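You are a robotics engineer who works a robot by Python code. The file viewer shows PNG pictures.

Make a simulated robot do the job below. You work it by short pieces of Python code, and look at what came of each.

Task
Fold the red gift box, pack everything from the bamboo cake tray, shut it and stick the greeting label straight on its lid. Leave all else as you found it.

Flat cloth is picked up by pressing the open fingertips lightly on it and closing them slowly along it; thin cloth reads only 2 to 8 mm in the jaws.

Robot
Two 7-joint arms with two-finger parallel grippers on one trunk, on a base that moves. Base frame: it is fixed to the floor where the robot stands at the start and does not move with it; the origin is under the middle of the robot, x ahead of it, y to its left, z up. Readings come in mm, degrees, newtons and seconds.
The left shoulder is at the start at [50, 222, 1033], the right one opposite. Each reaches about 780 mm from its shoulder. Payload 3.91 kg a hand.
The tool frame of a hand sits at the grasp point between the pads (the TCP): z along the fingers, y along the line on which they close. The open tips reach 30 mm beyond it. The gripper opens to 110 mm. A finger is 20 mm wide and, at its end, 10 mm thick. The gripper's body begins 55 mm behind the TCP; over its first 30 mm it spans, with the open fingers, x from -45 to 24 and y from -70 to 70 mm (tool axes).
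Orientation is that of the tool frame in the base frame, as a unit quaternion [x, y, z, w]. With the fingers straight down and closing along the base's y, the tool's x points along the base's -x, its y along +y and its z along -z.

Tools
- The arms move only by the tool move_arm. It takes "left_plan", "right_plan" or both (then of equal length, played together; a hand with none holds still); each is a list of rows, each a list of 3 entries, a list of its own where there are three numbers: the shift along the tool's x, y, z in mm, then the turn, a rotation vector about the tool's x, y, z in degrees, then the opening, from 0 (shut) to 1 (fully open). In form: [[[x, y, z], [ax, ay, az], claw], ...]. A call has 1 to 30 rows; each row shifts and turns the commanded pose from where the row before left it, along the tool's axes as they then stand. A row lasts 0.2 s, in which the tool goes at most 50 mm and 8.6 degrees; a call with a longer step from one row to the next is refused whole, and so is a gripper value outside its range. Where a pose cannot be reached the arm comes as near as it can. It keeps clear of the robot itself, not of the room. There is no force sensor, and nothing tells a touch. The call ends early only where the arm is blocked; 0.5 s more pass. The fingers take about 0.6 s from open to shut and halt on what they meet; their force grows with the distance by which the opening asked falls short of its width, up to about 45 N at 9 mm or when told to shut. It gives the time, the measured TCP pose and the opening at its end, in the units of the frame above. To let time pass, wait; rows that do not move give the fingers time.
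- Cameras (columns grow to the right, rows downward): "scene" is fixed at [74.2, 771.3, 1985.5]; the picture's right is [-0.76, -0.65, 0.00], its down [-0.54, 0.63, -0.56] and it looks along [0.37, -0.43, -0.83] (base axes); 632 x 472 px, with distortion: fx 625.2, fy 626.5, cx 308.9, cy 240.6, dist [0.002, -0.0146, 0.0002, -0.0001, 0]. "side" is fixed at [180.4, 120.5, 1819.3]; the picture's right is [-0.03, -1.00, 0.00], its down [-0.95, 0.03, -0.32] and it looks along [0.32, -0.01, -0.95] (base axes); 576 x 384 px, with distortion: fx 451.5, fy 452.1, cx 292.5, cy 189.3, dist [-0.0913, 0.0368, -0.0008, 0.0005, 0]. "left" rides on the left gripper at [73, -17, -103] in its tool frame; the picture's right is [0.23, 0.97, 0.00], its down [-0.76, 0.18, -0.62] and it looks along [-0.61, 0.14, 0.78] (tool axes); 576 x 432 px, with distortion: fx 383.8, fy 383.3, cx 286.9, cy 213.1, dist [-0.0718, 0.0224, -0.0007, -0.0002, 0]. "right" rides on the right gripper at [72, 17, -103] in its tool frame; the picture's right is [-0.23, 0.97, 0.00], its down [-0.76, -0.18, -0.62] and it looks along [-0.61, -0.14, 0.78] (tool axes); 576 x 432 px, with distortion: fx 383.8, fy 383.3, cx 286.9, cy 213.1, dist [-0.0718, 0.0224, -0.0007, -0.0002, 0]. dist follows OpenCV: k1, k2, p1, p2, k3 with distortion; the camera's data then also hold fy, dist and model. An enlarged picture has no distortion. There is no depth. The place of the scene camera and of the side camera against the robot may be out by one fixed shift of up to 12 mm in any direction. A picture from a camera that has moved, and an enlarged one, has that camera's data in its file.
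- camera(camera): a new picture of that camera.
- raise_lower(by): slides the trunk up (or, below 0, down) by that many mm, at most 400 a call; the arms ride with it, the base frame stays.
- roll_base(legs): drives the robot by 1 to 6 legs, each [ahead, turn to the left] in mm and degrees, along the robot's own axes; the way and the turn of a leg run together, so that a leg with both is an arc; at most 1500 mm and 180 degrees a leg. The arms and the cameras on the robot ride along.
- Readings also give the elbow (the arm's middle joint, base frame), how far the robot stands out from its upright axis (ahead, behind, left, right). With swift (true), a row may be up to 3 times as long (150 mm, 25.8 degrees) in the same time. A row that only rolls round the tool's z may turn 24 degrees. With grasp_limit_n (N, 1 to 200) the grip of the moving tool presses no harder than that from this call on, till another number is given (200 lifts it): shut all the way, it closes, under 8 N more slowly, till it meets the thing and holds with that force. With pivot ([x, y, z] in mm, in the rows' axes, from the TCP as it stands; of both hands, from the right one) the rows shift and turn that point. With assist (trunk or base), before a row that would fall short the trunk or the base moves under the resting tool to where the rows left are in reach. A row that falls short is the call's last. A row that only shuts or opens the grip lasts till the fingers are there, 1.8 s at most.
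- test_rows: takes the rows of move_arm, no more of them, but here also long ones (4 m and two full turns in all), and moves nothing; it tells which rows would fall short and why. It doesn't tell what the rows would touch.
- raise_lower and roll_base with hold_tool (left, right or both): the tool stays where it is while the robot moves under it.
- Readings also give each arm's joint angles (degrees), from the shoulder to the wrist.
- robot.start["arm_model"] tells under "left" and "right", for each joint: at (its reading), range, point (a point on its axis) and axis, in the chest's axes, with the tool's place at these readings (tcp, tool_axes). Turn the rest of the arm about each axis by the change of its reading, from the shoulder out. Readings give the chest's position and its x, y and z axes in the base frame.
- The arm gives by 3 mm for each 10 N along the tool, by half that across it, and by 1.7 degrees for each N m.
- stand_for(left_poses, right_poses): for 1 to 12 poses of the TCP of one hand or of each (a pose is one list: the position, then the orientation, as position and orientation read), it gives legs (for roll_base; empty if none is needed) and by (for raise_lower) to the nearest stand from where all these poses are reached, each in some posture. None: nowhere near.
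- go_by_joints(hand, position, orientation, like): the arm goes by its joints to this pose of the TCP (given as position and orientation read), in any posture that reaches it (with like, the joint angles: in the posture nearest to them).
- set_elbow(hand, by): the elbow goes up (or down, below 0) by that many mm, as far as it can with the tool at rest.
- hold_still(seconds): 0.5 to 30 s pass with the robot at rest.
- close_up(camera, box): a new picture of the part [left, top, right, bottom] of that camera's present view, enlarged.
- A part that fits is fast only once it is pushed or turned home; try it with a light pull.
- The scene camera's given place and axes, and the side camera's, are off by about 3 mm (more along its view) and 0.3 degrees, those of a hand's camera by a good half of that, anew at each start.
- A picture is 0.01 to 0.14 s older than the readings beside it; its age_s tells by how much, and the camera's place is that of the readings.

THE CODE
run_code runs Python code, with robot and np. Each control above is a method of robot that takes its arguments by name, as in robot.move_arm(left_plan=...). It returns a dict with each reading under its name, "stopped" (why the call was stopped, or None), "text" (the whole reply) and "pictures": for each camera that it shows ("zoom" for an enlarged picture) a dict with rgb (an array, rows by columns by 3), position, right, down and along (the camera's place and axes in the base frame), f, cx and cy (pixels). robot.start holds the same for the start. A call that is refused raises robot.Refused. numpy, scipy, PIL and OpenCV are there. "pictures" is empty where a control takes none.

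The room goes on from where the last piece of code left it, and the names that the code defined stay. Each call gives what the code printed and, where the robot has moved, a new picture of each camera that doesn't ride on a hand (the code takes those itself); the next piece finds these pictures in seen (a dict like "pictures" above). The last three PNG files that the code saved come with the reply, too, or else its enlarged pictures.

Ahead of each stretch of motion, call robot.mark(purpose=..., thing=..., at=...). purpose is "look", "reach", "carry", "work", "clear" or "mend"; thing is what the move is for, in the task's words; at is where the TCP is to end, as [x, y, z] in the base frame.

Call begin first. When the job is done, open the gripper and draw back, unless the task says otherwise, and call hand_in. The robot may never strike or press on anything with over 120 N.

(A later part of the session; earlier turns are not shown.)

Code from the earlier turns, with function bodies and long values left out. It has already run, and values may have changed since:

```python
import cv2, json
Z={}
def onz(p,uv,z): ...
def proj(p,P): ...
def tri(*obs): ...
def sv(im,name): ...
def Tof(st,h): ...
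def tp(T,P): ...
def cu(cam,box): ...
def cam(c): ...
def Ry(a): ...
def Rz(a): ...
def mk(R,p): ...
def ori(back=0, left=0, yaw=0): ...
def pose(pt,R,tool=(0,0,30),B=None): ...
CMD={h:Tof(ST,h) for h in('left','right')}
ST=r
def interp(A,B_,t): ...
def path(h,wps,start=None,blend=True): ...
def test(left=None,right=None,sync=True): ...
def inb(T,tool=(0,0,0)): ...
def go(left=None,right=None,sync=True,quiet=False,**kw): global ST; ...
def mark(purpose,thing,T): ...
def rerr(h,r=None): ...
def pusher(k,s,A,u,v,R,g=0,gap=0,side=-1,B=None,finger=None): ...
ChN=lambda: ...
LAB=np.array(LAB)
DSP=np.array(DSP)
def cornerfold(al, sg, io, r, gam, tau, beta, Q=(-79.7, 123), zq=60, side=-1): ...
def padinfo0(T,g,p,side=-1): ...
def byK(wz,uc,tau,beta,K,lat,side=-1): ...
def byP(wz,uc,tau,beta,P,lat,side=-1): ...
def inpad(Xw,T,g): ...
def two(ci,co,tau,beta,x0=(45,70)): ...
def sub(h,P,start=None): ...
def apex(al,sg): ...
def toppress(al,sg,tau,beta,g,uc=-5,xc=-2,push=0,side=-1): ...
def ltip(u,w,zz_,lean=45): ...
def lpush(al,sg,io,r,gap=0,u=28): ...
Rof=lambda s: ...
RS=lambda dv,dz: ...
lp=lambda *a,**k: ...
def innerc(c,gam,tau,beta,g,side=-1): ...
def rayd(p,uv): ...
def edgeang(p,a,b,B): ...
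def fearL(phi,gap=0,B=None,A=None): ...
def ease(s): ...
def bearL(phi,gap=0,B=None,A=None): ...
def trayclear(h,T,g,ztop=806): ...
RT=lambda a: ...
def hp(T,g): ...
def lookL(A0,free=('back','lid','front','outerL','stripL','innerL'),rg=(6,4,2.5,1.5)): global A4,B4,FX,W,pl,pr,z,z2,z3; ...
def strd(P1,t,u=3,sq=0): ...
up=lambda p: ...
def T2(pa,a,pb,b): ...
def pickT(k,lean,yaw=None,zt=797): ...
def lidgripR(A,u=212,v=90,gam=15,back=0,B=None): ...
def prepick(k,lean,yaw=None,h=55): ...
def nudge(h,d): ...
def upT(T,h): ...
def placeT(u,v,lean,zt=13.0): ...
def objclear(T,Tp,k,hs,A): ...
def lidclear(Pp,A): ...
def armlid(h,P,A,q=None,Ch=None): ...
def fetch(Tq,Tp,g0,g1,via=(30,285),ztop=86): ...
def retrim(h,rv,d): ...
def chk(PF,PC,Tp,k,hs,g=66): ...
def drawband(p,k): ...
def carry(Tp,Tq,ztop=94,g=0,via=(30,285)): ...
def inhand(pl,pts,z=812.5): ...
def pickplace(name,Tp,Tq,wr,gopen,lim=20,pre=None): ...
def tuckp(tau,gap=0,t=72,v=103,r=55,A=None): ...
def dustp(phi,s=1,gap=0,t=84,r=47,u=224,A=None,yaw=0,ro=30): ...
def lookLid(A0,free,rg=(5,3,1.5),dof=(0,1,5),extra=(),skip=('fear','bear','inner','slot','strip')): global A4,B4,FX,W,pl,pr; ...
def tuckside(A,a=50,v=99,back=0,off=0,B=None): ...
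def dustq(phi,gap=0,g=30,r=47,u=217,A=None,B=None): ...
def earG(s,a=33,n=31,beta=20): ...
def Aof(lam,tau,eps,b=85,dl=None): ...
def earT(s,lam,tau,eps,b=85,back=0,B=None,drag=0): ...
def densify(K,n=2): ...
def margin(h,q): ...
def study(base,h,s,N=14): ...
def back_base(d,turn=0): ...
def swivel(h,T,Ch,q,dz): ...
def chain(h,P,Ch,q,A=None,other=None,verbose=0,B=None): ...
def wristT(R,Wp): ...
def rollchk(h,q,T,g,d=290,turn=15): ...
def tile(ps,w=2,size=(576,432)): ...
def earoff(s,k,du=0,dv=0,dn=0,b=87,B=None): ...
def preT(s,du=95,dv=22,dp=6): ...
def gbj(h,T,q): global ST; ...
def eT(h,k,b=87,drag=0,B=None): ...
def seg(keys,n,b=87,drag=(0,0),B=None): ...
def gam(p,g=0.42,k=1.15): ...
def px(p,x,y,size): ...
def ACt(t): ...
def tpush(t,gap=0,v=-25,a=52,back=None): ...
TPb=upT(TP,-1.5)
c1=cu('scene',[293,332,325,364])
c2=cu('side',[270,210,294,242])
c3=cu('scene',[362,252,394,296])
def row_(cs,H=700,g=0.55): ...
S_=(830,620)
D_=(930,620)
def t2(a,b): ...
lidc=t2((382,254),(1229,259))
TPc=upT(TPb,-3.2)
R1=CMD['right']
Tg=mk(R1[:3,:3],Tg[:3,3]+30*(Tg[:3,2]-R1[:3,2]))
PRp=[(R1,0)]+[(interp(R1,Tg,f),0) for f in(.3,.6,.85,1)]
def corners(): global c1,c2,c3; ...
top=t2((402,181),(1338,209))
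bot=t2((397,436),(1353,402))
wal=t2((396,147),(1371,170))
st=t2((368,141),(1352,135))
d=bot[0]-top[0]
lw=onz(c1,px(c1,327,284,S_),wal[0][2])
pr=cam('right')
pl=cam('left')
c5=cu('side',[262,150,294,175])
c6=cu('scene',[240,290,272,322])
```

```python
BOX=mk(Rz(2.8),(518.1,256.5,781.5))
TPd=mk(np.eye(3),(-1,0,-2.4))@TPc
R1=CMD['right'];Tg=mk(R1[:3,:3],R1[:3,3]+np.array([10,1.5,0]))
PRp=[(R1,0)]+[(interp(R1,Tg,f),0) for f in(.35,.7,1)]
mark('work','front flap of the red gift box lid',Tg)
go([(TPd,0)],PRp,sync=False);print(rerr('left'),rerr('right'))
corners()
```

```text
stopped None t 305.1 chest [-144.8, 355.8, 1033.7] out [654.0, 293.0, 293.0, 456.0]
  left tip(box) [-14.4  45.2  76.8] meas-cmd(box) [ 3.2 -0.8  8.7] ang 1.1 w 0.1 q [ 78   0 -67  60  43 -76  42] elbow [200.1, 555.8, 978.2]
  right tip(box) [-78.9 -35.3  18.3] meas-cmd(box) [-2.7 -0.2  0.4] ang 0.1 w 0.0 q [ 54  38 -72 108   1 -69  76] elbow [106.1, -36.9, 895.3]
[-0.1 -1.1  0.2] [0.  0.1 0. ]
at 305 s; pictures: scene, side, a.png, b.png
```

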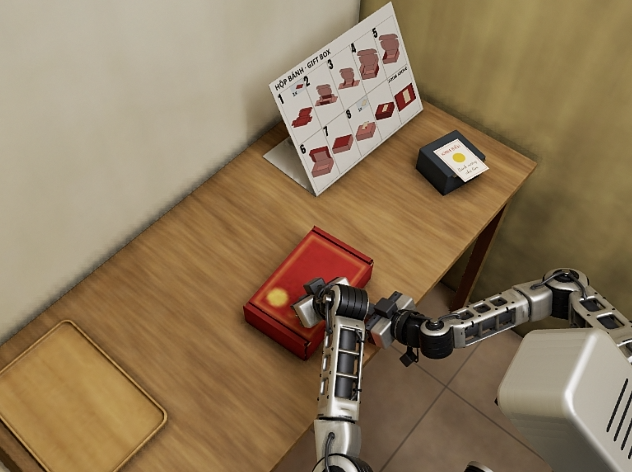

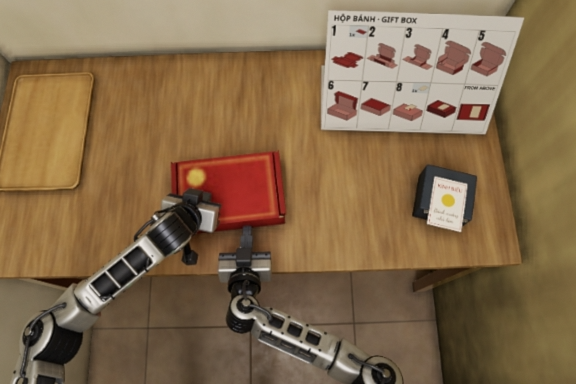

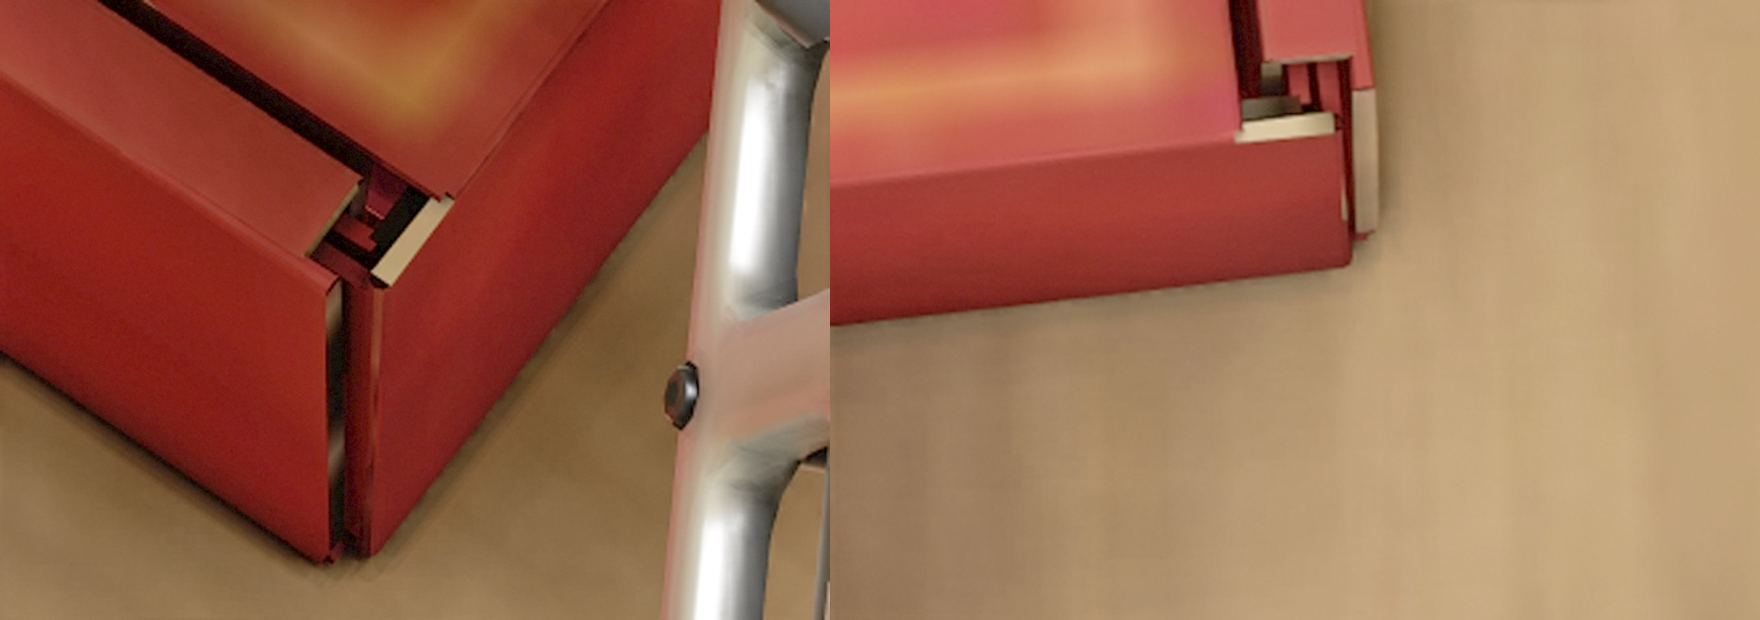

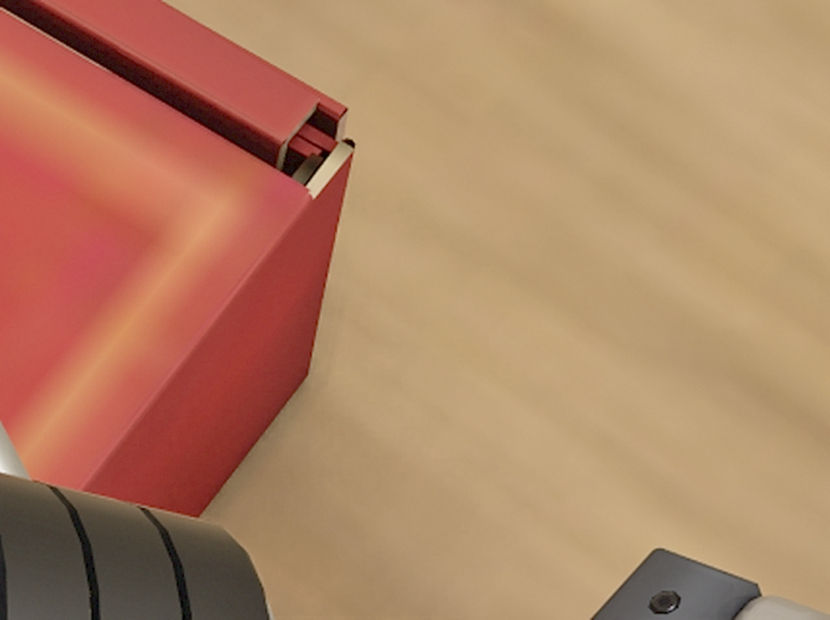

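```python
top=t2((353,145),(1340,128));bot=t2((307,376),(1351,262));wal=t2((347,109),(1374,89))
print(top,bot,wal)
d=bot[0]-top[0];print(np.degrees(np.arctan2(-d[2],-d[0])),np.linalg.norm(d))
lw=onz(c1,px(c1,338,276,S_),wal[0][2]);print('left wall top',lw,'yaw',np.degrees(np.arctan2(wal[0][0]-lw[0],lw[1]-wal[0][1])))
d1=cu('scene',[405,122,505,202]);d2=cu('side',[395,155,495,240])
sv(up(d1),'a.png');sv(up(d2),'b.png');print(LAB,DSP);print([k for k in Z])
```

```text
(array([451.6, 131.5, 849.8]), [0.0, 0.0]) (array([453.7, 131.3, 779.8]), [0.2, 0.2]) (array([455.9, 127.5, 850.8]), [0.1, 0.1])
91.71835800165543 70.03177850090628
left wall top [433.8 376.1 850.8] yaw 5.073098021805684
[[ 535.1 -214.1  855. ]
 [ 514.3 -288.   854.7]
 [ 404.9 -257.9  852.5]
 [ 424.7 -183.2  854.7]] [[ 566.6 -201.5  852.9]
 [ 535.7 -316.2  851.3]
 [ 432.1 -289.8  846.8]
 [ 463.3 -172.6  851.2]]
['scene_blank', 'side_blank', 'side_label', 'L0', 'R0', 'scene_tray', 'L1', 'L1st', 'tray_sd', 'tray_sc', 'lab_sd', 'lab_sc', 'lab_r', 'card_sd', 'L2', 'R2', 'tray_sc2', 'tray_sd2', 'tray_sc3', 'tray_sc4', 'free_W', 'free_FX', 'pre_l', 'pre_r', 'pinch_l', 'pinch_r']
at 305 s; pictures: a.png, b.png
```

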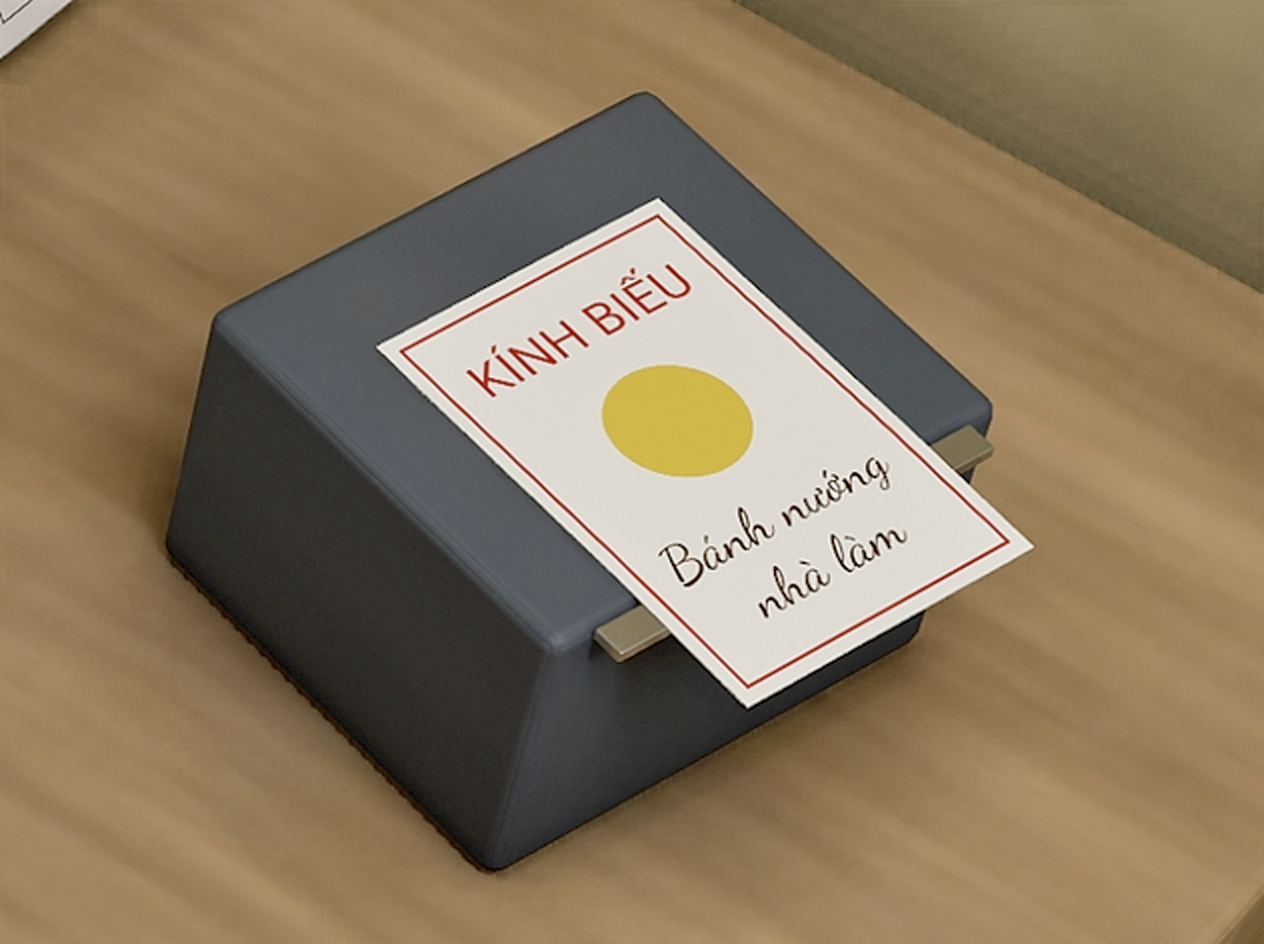

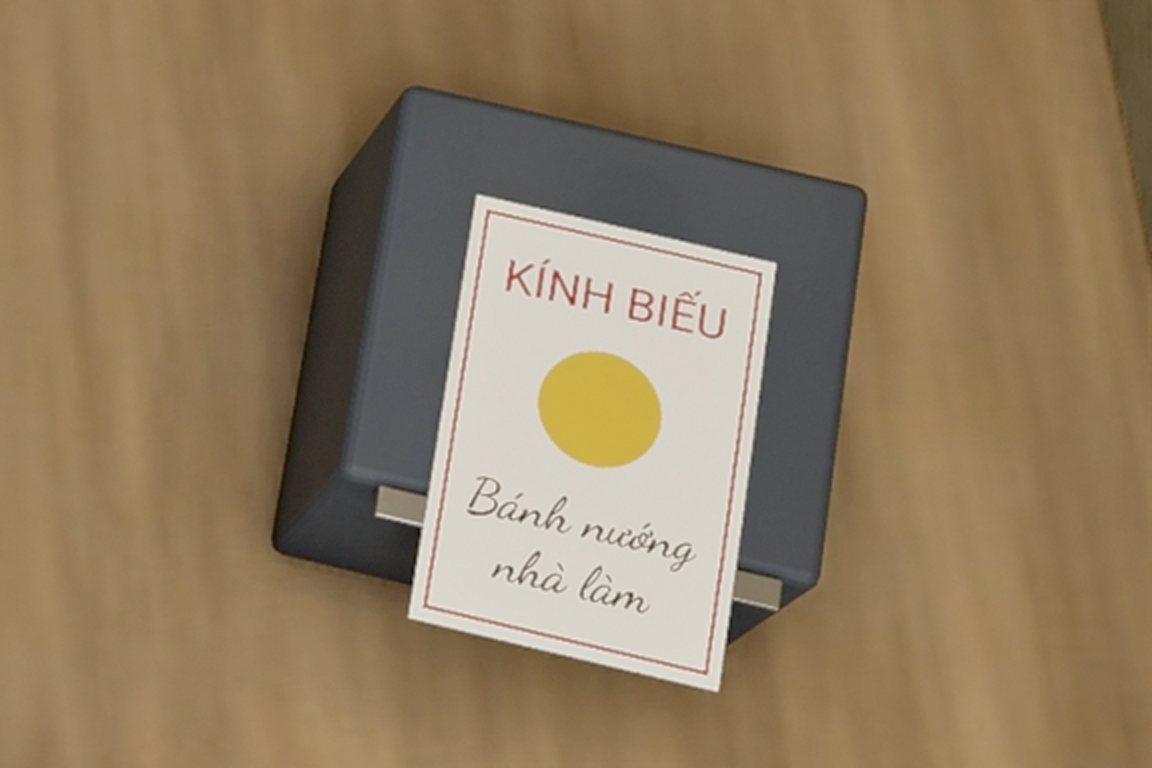

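```python
BOX=mk(Rz(5.07),(522.7,258.7,781.5))
k1=cu('side',[452,88,496,128]);k2=cu('side',[385,85,460,130]);k3=cu('scene',[350,80,425,145])
sv(up(k1),'a.png');sv(up(k2),'b.png');sv(up(k3),'c.png')
```

```text
at 305 s; pictures: a.png, b.png, c.png
```

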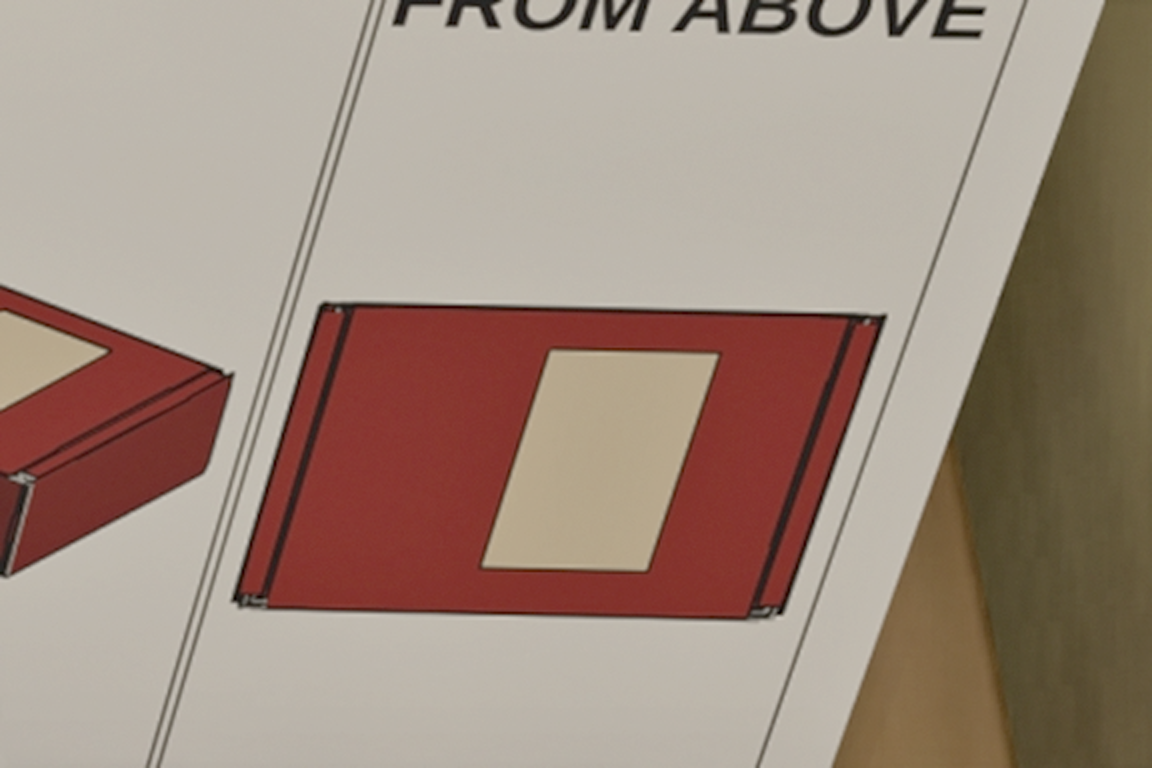

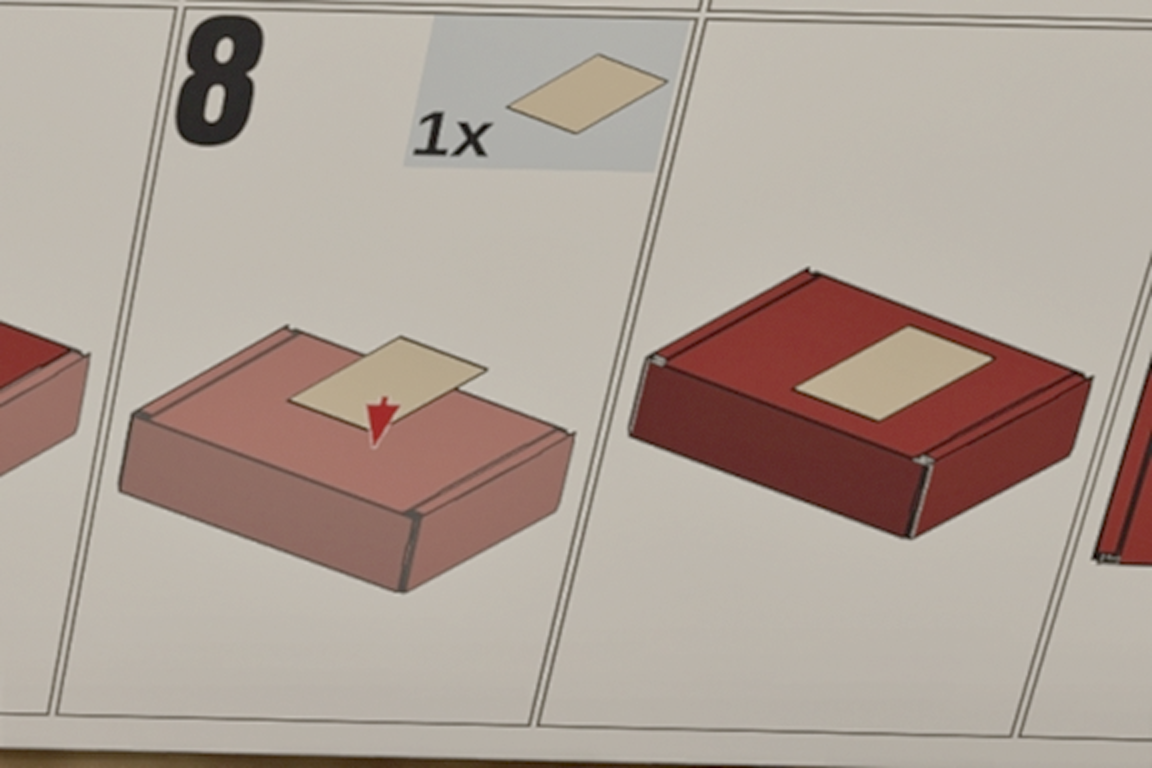

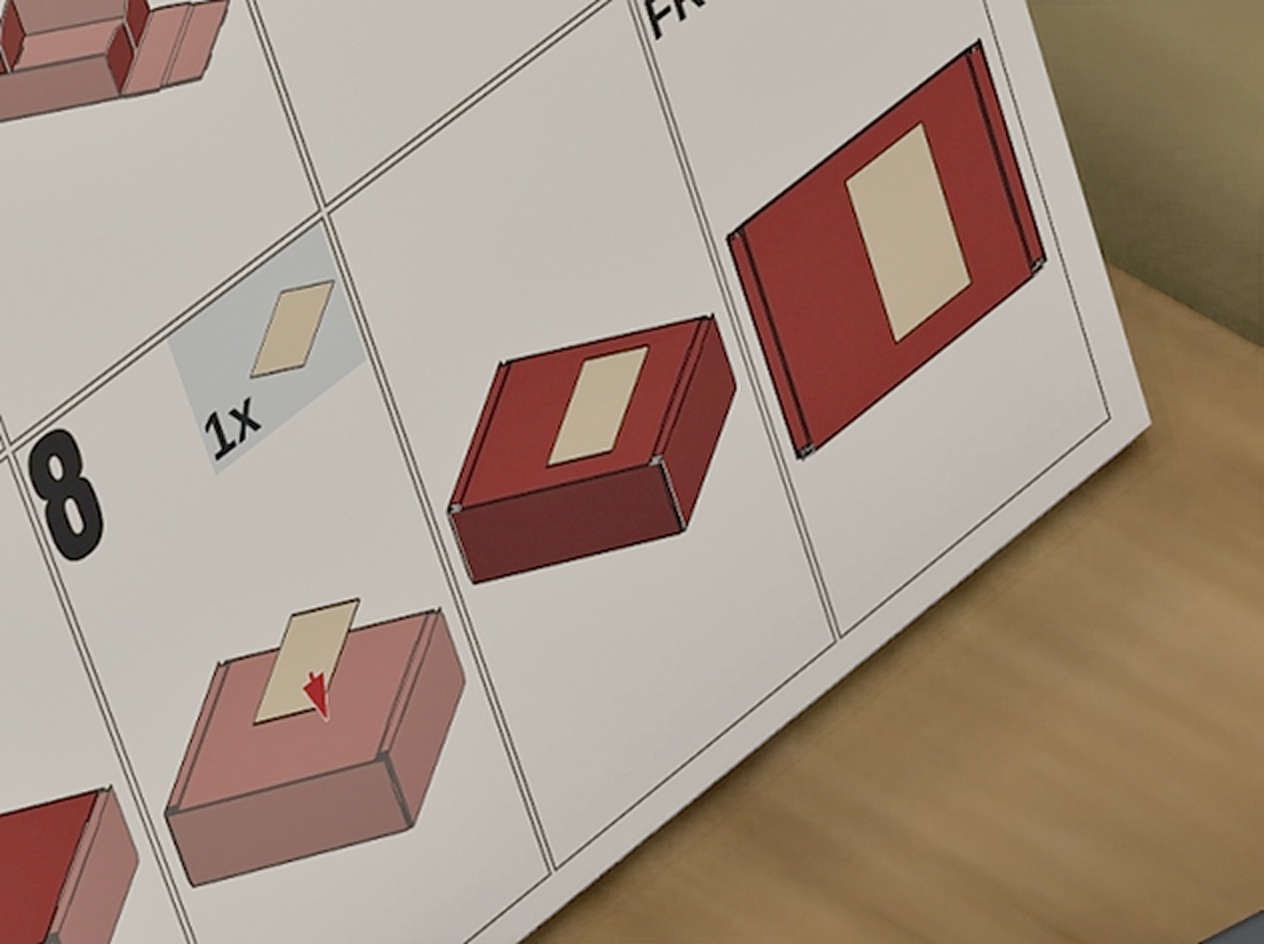

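```python
H=cv2.getPerspectiveTransform(np.float32([(321,303),(886,316),(781,614),(234,601)]),np.float32([(78.2,125.3),(78.2,-125.3),(-78.2,-125.3),(-78.2,125.3)]))
Q=cv2.perspectiveTransform(np.float32([[(549,349),(721,352),(648,572),(481,568),(267,607),(748,618)]]),H)[0];print(Q.round(1),Q[:4].mean(0))
Lc=np.array([T2(d1,a,d2,b)[0] for a,b in(((376,347),(477,194)),((660,198),(777,262)),((1034,546),(718,692)),((748,708),(408,618)))]);print(Lc)
print([T2(d1,a,d2,b) for a,b in(((617,655),(375,516)),((994,449),(779,609)),((596,629),(380,486)),((969,424),(783,580)))])
```

```text
[[  57.5   18.4]
 [  58.   -58.1]
 [ -57.4  -58.5]
 [ -57.4   17.7]
 [ -81.   109.5]
 [ -80.8 -111. ]] [  0.2 -20.1]
[[ 535.5 -214.2  855.1]
 [ 514.8 -288.   855. ]
 [ 404.5 -256.5  854.7]
 [ 425.  -183.   854.5]]
[(array([ 452.1, -178.3,  853.5]), [0.4, 0.4]), (array([ 425.2, -275.4,  852.8]), [0.1, 0.1]), (array([ 458.9, -180. ,  855.1]), [0.0, 0.0]), (array([ 432.4, -277.3,  853.5]), [0.0, 0.0])]
at 305 s; pictures: none, as the robot has not moved
```

```python
R1=CMD['right'];L1=CMD['left']
PR=[(mk(R1[:3,:3],R1[:3,3]+np.array(d,float)),0) for d in((-7,0,0),(-20,-4,4),(-36,-14,12))]
PL=[(mk(L1[:3,:3],L1[:3,3]+np.array(d,float)),0) for d in((1,0,2),(3,0,9),(0,4,22),(-4,10,36))]
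mark('clear','red gift box',PR[-1][0])
go(PL,PR,sync=False);corners()
pr=cam('right');pl=cam('left');sv(tile([pr,pl],size=(760,570)),'c.png')
```

```text
stopped None t 306.5 chest [-143.5, 356.8, 1031.4] out [647.0, 293.0, 293.0, 479.0]
  left tip(box) [-25.   55.  103.9] meas-cmd(box) [-0.7 -0.2  0.2] ang 0.3 w 0.1 q [ 81   2 -67  63  47 -80  42] elbow [205.4, 563.7, 991.7]
  right tip(box) [-118.9  -45.1   30.1] meas-cmd(box) [ 0.5 -0.5  0.2] ang 0.1 w 0.0 q [ 53  44 -72 118   1 -73  77] elbow [86.2, -60.1, 898.4]
at 306 s; pictures: scene, side, a.png, b.png, c.png
```

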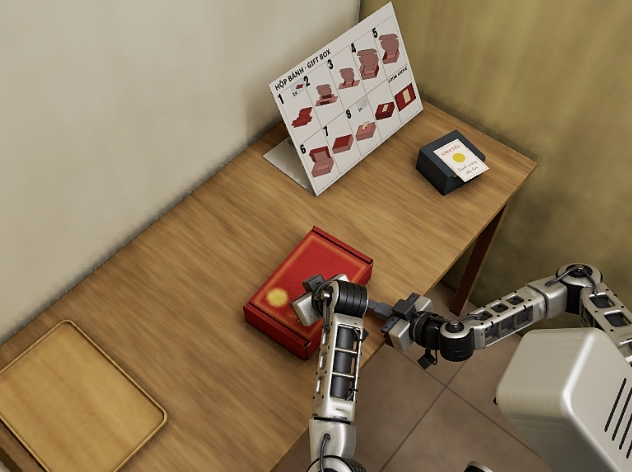

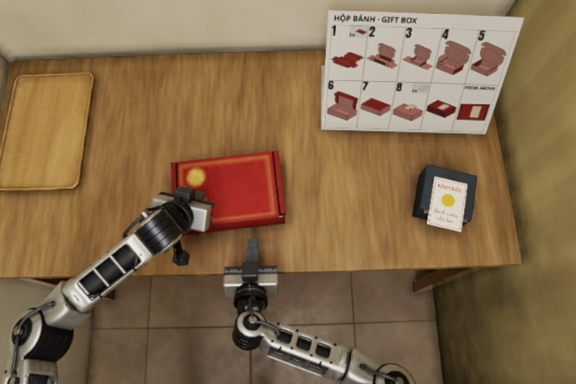

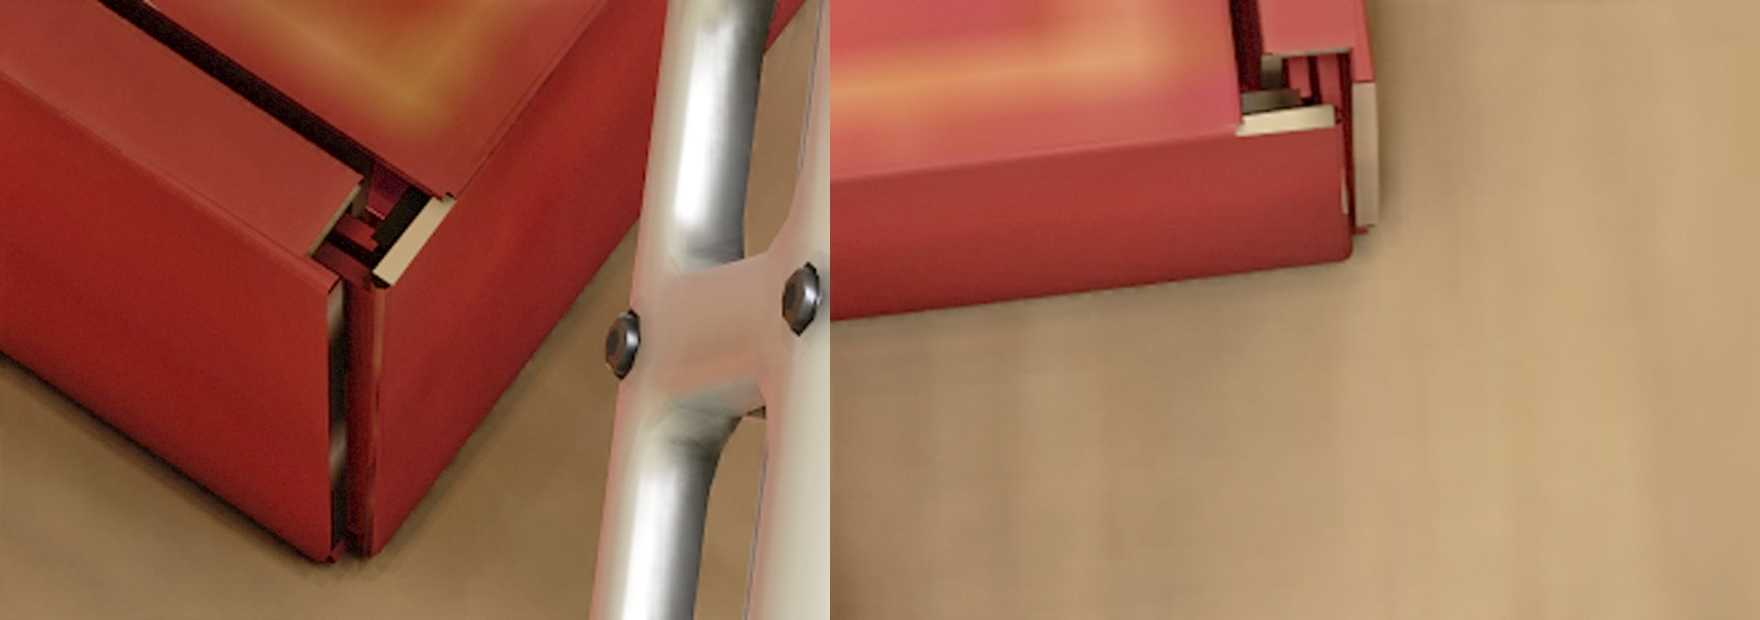

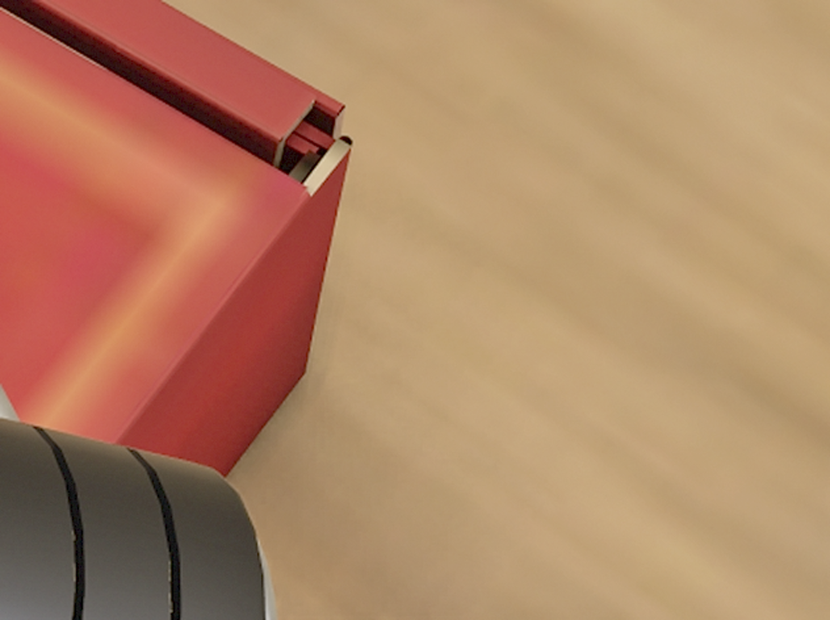

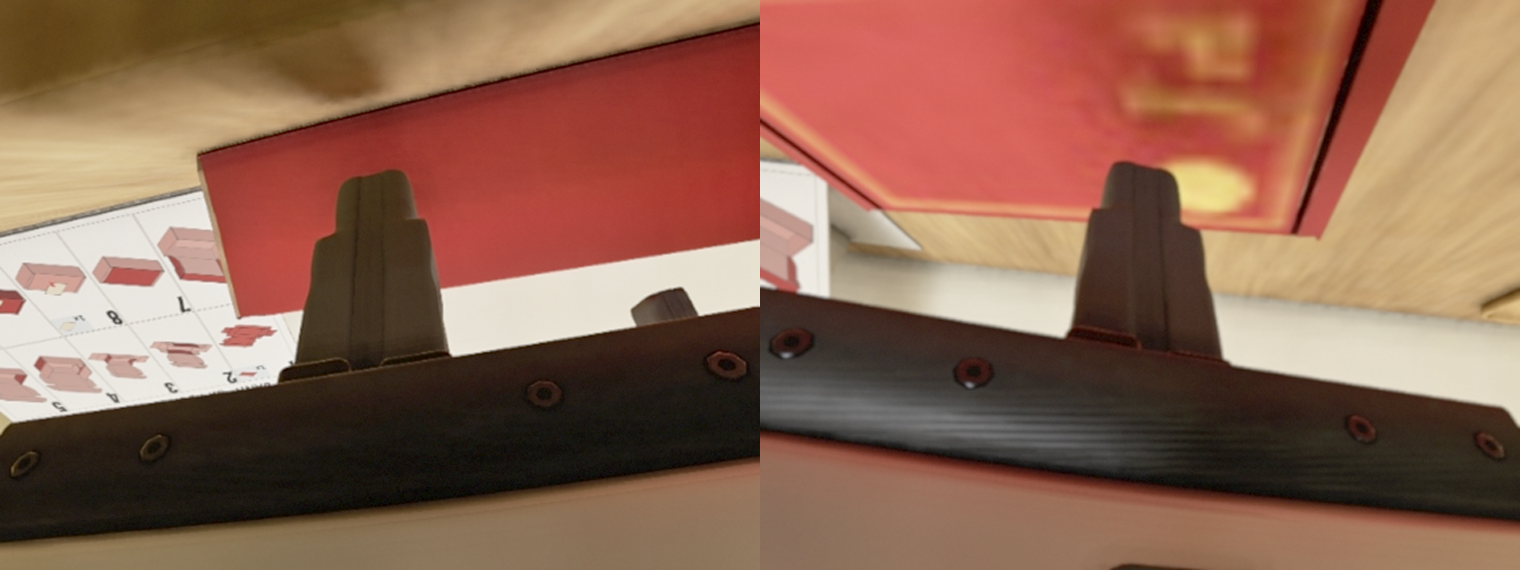

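```python
BOX=mk(Rz(5.27),(523.0,258.9,781.5));ASH=Aof(180.3,91.5,90,92,dl=88)
LN=(Lc[2]+Lc[3])/2;LF=(Lc[0]+Lc[1])/2;LA=(LF-LN);LA[2]=0;LLEN=np.linalg.norm(LA);LA/=LLEN;LYAW=np.degrees(np.arctan2(LA[1],LA[0]));print(LN,LYAW,LLEN)
def Rh(yaw,pitch,side=-1):
    R=np.array([[0,0,1],[side,0,0],[0,side,0.]]);return Rz(yaw)@Ry(pitch)@R
print(np.linalg.det(Rh(0,0,-1)),np.linalg.det(Rh(0,0,1)),Rh(0,7)[:,2])
def wpose(p,R): return mk(R,np.array(p,float)-30*R[:,2])
GD=15
q0=np.array(ST['right_joint angles'])
for side in(-1,1):
    TGl=wpose(np.r_[LN[:2],854.8]+LA*GD,Rh(LYAW,0,side));TPre=TGl@mk(np.eye(3),(0,0,-45))
    Tm=interp(CMD['right'],TPre,.5);Tm[:3,3]+=(-25,0,25)
    P=path('right',[(Tm,12,42,60),(TPre,24,42)])
    q=chain('right',P,ChN(),q0,A=ASH,other=('left',[(CMD['left'],0)]),verbose=4)
    Tpl=pose((-43,-20,85),Rh(0,7,side))
    P2=path('right',[(TGl,24,15),(upT(TPre,50),2,30,20),(upT(Tpl,45),2,45,20),(Tpl,2,20)],start=P[-1])
    chain('right',P2,ChN(),q,A=ASH,verbose=5)
```

```text
[ 414.8 -219.8  854.6] -15.852817522672602 114.76490099329148
1.0 1.0 [ 1.   0.  -0.1]
      0 [ 54  49 -74 121   1 -73  72] tip [402. 168. 819.] elbow [ 75. -81. 914.]
      4 [ 57  73 -78 127  -4 -64  53] tip [379.  28. 848.] elbow [  -6. -145.  977.]
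      8 [ 54  86 -82 114 -26 -47  47] tip [ 379. -110.  855.] elbow [ -65. -162. 1011.]
right 12 rows end [ 52  87 -84  93 -56 -39  58] marg 17 j6min 39 step 11 armlid 206 elbow [ -68. -162. 1011.] {}
      0 [ 52  85 -84  90 -56 -37  58] tip [ 400. -216.  855.] elbow [ -59. -161. 1005.]
      5 [ 56  91 -81 102 -44 -35  45] tip [ 391. -186.  905.] elbow [ -82. -164. 1025.]
      10 [ 62  71 -79 116 -19 -50  10] tip [439.  31. 908.] elbow [   9. -141.  979.]
      15 [ 68  40 -82 107 -11 -61  -3] tip [481. 232. 904.] elbow [128. -42. 942.]
right 18 rows end [ 64  38 -83 104 -17 -59   1] marg 28 j6min 33 step 9 armlid 139 elbow [125. -36. 924.] {'rail>table': (14.3, 1), 'house>table': (16.3, 2), 'fin+1>lidR': (2.5, 17), 'tip+1>frontL': (18.2, 17), 'fin+1>frontL': (11.7, 17), 'tip+1>lidL': (10.8, 17), 'fin+1>lidL': (10.3, 17), 'tip-1>lidL': (18.7, 17), 'fin-1>lidL': (21.8, 17), 'tip+1>tuckL': (15.7, 17), 'fin+1>tuckL': (11.0, 17), 'tip+1>frontR': (15.2, 17), 'fin+1>frontR': (6.1, 17), 'tip+1>lidR': (3.9, 17), 'tip-1>lidR': (15.8, 17), 'fin-1>lidR': (19.4, 17), 'tip+1>tuckR': (12.1, 17), 'fin+1>tuckR': (4.6, 17), 'fin-1>tuckR': (21.4, 17)}
      0 [ 49  50 -69 121  -1 -68  84] tip [403. 173. 819.] elbow [ 64. -83. 903.]
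      4 [ 33  74 -56 125 -15 -48 126] tip [382.  47. 848.] elbow [ -35. -148.  955.]
      8 [-17  75  -4 114 -35 -32 170] tip [379. -82. 858.] elbow [-101. -153.  951.]
      12 [-11  53  13  93 -26 -10 170] tip [ 386. -212.  855.] elbow [-111. -107.  857.]
right 13 rows end [-11  53  13  93 -26 -10 170] marg 2 j6min 10 step 31 armlid 208 elbow [-111. -107.  857.] {}
      0 [ -6  54  10  90 -26 -10 170] tip [ 400. -216.  855.] elbow [ -97. -108.  858.]
      5 [-14  63  13 102 -16 -19 170] tip [ 391. -186.  905.] elbow [-110. -134.  901.]
      10 [ 20  54 -25 116 -11 -43 156] tip [439.  31. 908.] elbow [ -19. -104.  868.]
      15 [ 38  27 -44 107 -13 -55 144] tip [481. 232. 904.] elbow [ 84.  11. 827.]
right 18 rows end [ 34  26 -44 104 -19 -50 148] marg 2 j6min 8 step 9 armlid 139 elbow [ 71.  16. 813.] {'rail>table': (14.3, 1), 'house>table': (16.3, 2), 'fin-1>lidR': (2.5, 17), 'tip-1>frontL': (18.2, 17), 'fin-1>frontL': (11.7, 17), 'tip+1>lidL': (18.7, 17), 'fin+1>lidL': (21.8, 17), 'tip-1>lidL': (10.8, 17), 'fin-1>lidL': (10.3, 17), 'tip-1>tuckL': (15.7, 17), 'fin-1>tuckL': (11.0, 17), 'tip-1>frontR': (15.2, 17), 'fin-1>frontR': (6.1, 17), 'tip+1>lidR': (15.8, 17), 'fin+1>lidR': (19.4, 17), 'tip-1>lidR': (3.9, 17), 'fin+1>tuckR': (21.4, 17), 'tip-1>tuckR': (12.1, 17), 'fin-1>tuckR': (4.6, 17)}
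at 306 s; pictures: none, as the robot has not moved
```

```python
TGl=wpose(np.r_[LN[:2],854.8]+LA*GD,Rh(LYAW,0,-1));TPre=TGl@mk(np.eye(3),(0,0,-32))
Tm=interp(CMD['right'],TPre,.5);Tm[:3,3]+=(-22,0,22)
Tq=TGl@mk(np.eye(3),(0,0,-55))@mk(np.eye(3),(-20,0,0))
PR=path('right',[(Tm,12,42,60),(Tq,24,40,15),(TPre,24,25)])
RPin=ori(46,0,-40)
TW=pose((8,72,118),RPin);PL=path('left',[(TW,0,12)])
chain('right',PR,ChN(),q0,A=ASH,other=('left',PL))
qw=chain('left',PL,ChN(),np.array(ST['left_joint angles']),A=ASH)
TPin=pusher('lid',1,ASH,146+74.3-36,-10,RPin,gap=0);print(inb(TPin,(0,0,30)))
chain('left',path('left',[(upT(TPin,15),0,30),(TPin,0,10)],start=PL[-1]),ChN(),qw,A=ASH,other=('right',[(pose((-43,-20,85),Rh(0,7,-1)),2)]))
t=test(PL,PR,sync=False);print(t)
if 'every row' in t:
    mark('reach','greeting label',TPre);go(PL,PR,sync=False);print(rerr('right'))
    pr=cam('right');d1=cu('scene',[405,122,525,212]);d2=cu('side',[385,165,505,260])
    def dots(p,X,im=None,col=(0,255,255)):
        im=np.ascontiguousarray(up(p)) if im is None else im
        for uv in proj(p,X): cv2.circle(im,(int((uv[0]+.5)*2),int((uv[1]+.5)*2)),2,col,-1)
        return im
    def outline(C,n=12): return np.vstack([np.linspace(a,b,n) for a,b in zip(C,np.roll(C,-1,0))])
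    sv(dots(pr,outline(Lc)),'a.png');sv(tile([d1,d2],size=(760,540)),'b.png')
```

```text
right 13 rows end [ 53  85 -84  90 -56 -37  58] marg 19 j6min 37 step 9 armlid 205 elbow [ -60. -161. 1005.] {'rail>table': (19.2, 12)}
left 4 rows end [ 77  12 -62  67  56 -62  15] marg 27 j6min 62 step 8 armlid 166 elbow [198. 619. 975.] {}
[ 35.9 -10.   77.8]
left 5 rows end [ 80 -10 -63  33  57 -51   5] marg 13 j6min 51 step 12 armlid 115 elbow [195. 509. 990.] {'tip+1>lidL': (0.0, 4), 'tip-1>lidL': (4.9, 4), 'tip+1>lidR': (0.0, 4), 'tip-1>lidR': (0.0, 4), 'rail>otherhand': (2.6, 4), 'fin+1>lidL': (19.5, 4), 'fin-1>lidL': (19.6, 4), 'fin+1>lidR': (20.9, 4), 'fin-1>lidR': (19.6, 4), 'house>otherhand': (14.8, 4)}
13 rows: every row is in reach
stopped None t 309.5 chest [-144.5, 357.4, 1034.5] out [679.0, 293.0, 339.0, 628.0]
  left tip(box) [  9.2  72.  118.1] meas-cmd(box) [ 1.1  0.1 -0. ] ang 0.3 w 0.1 q [ 76  12 -62  67  56 -62  15] elbow [194.6, 618.0, 973.3]
  right tip(box) [-169.5 -462.2   74.6] meas-cmd(box) [-1.9 -1.8  1.3] ang 0.4 w 24.4 q [ 47  85 -78  90 -57 -37  59] elbow [-62.1, -160.8, 1006.2]
[ 0.2 -0.   0.3]
at 309 s; pictures: scene, side, a.png, b.png
```

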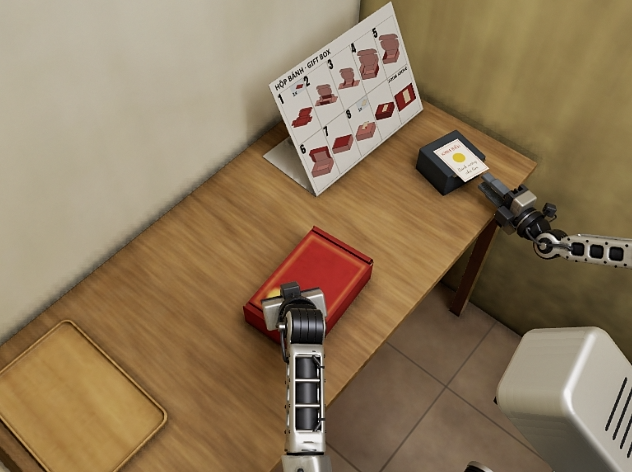

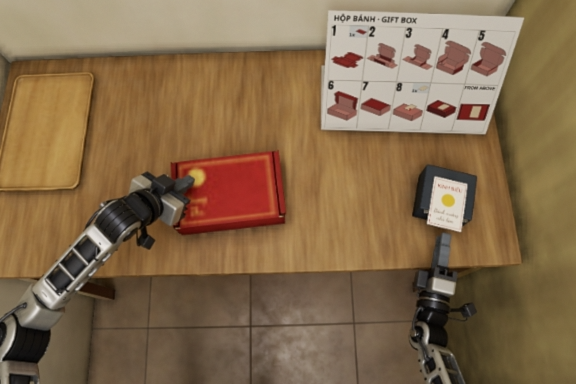

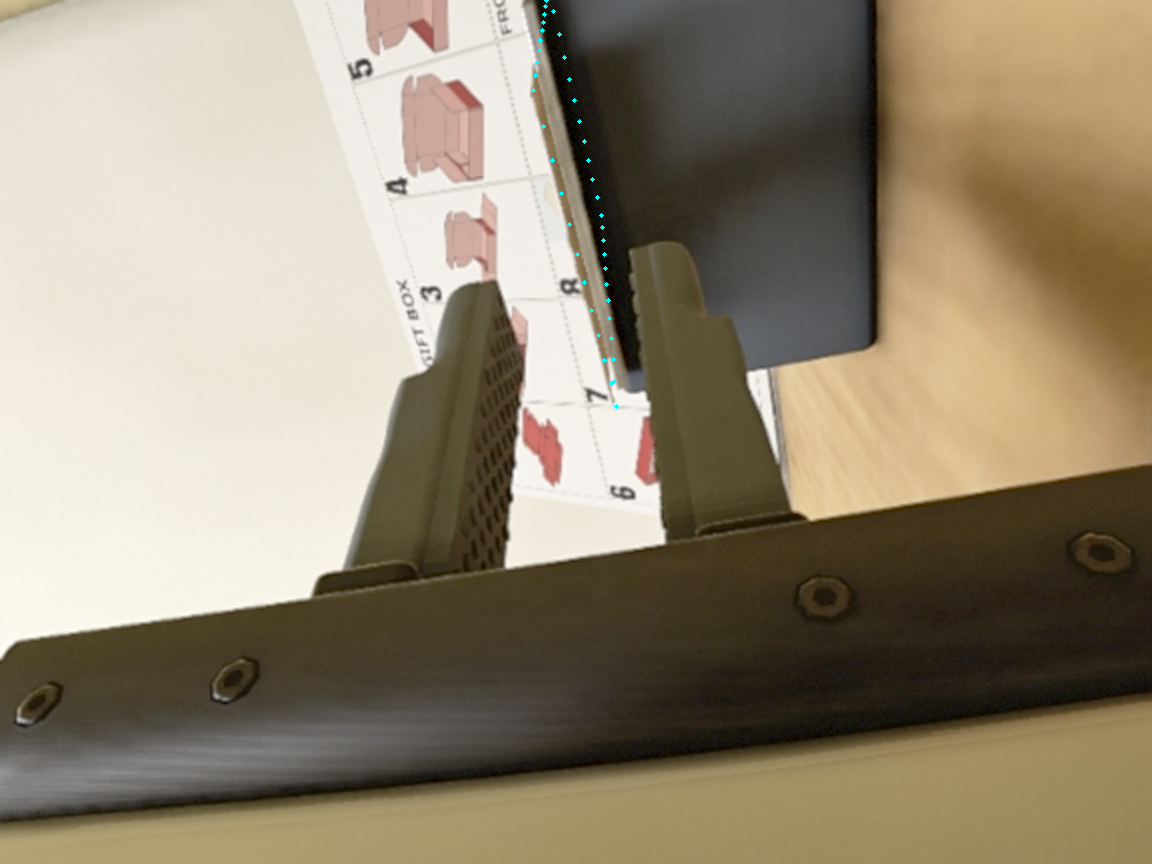

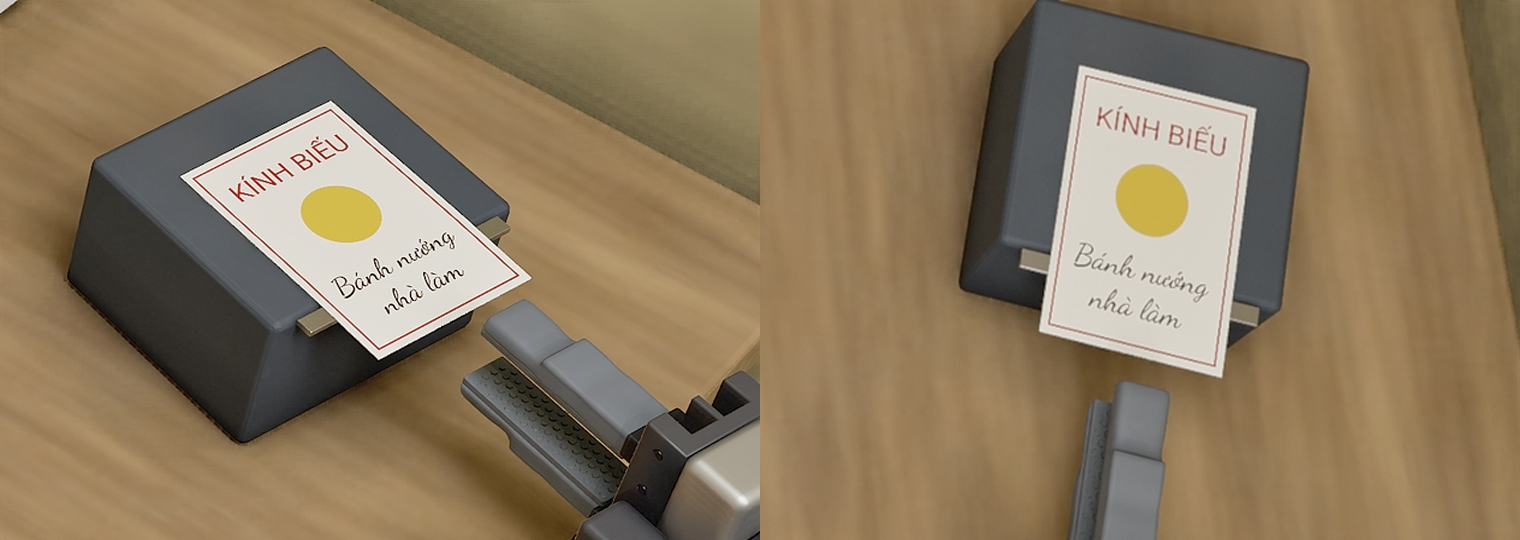

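```python
zr=cu('right',[180,30,420,210]);Tm_=Tof(ST,'right')
fing=tp(Tm_,[(10,ST['right_width']/2*s,30) for s in(1,-1)]+[(-10,ST['right_width']/2*s,30) for s in(1,-1)])
im=dots(zr,outline(Lc,20),gam(zr,0.7,1.0));im=dots(zr,fing,im,(255,0,255));sv(im,'a.png')
print(tp(np.linalg.inv(Tm_),Lc))
```

```text
[[-39.7   1.1 163. ]
 [ 36.9   0.9 162.8]
 [ 36.1   1.2  48.1]
 [-40.2   1.7  48.2]]
at 309 s; pictures: a.png
```

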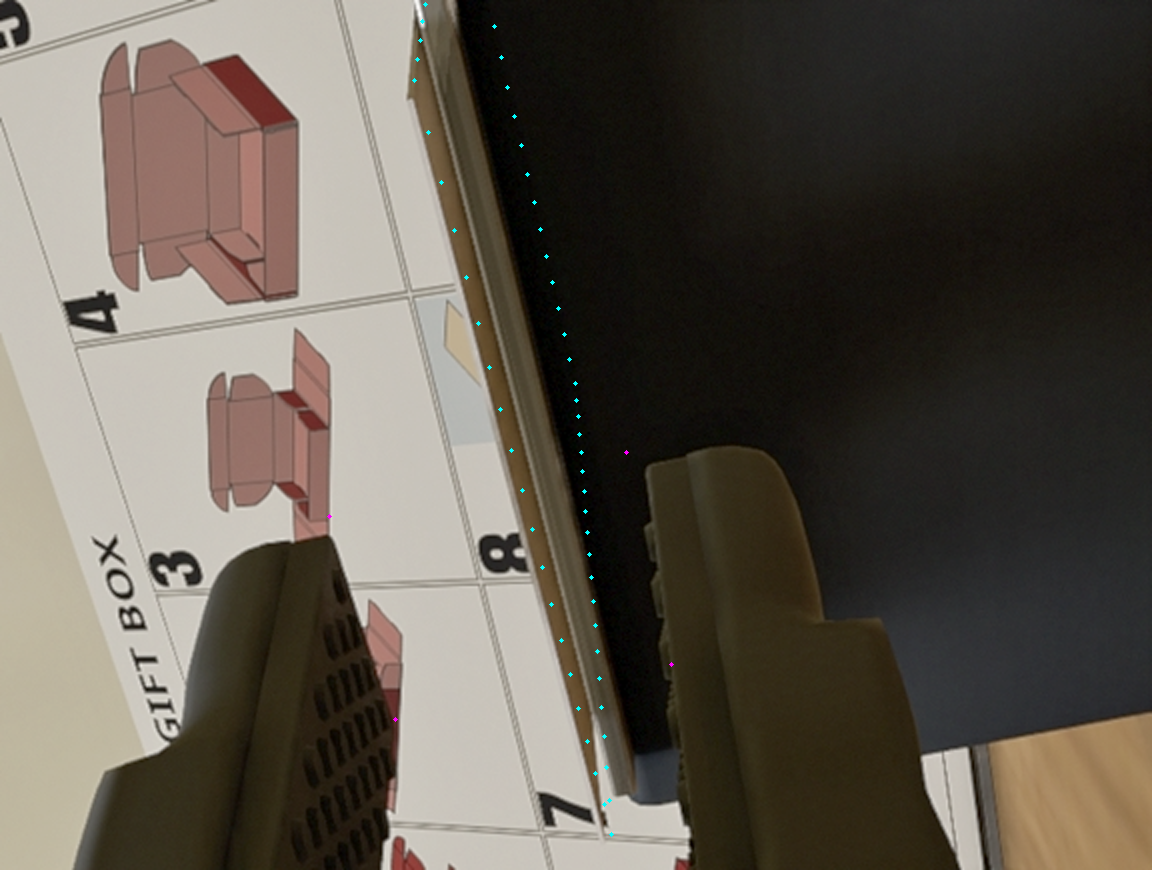

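```python
TGl=TGl@mk(np.eye(3),(-0.8,-0.3,0.5))
mark('reach','greeting label',TGl)
go(None,[(interp(CMD['right'],TGl,.6),18),(TGl,12),(TGl,0)],sync=False);print(rerr('right'))
zr=cu('right',[180,30,420,270]);d1=cu('scene',[405,122,525,212]);d2=cu('side',[385,165,505,260]);Z['lab_pinch']=(zr,d1,d2,Tof(ST,'right'))
sv(gam(zr,0.7,1.0),'a.png');sv(tile([d1,d2],size=(760,540)),'b.png')
```

```text
stopped None t 310.8 chest [-144.5, 357.5, 1035.0] out [679.0, 293.0, 339.0, 635.0]
  left tip(box) [  9.1  71.9 118. ] meas-cmd(box) [ 1.1  0.1 -0.1] ang 0.4 w 0.1 q [ 76  12 -62  67  56 -62  15] elbow [195.2, 617.5, 974.7]
  right tip(box) [-138.3 -471.    74.1] meas-cmd(box) [-1.3  0.3  0.5] ang 0.3 w 0.0 q [ 54  79 -82  82 -58 -33  60] elbow [-38.0, -153.7, 993.5]
[0.2 0.  0.3]
at 311 s; pictures: scene, side, a.png, b.png
```

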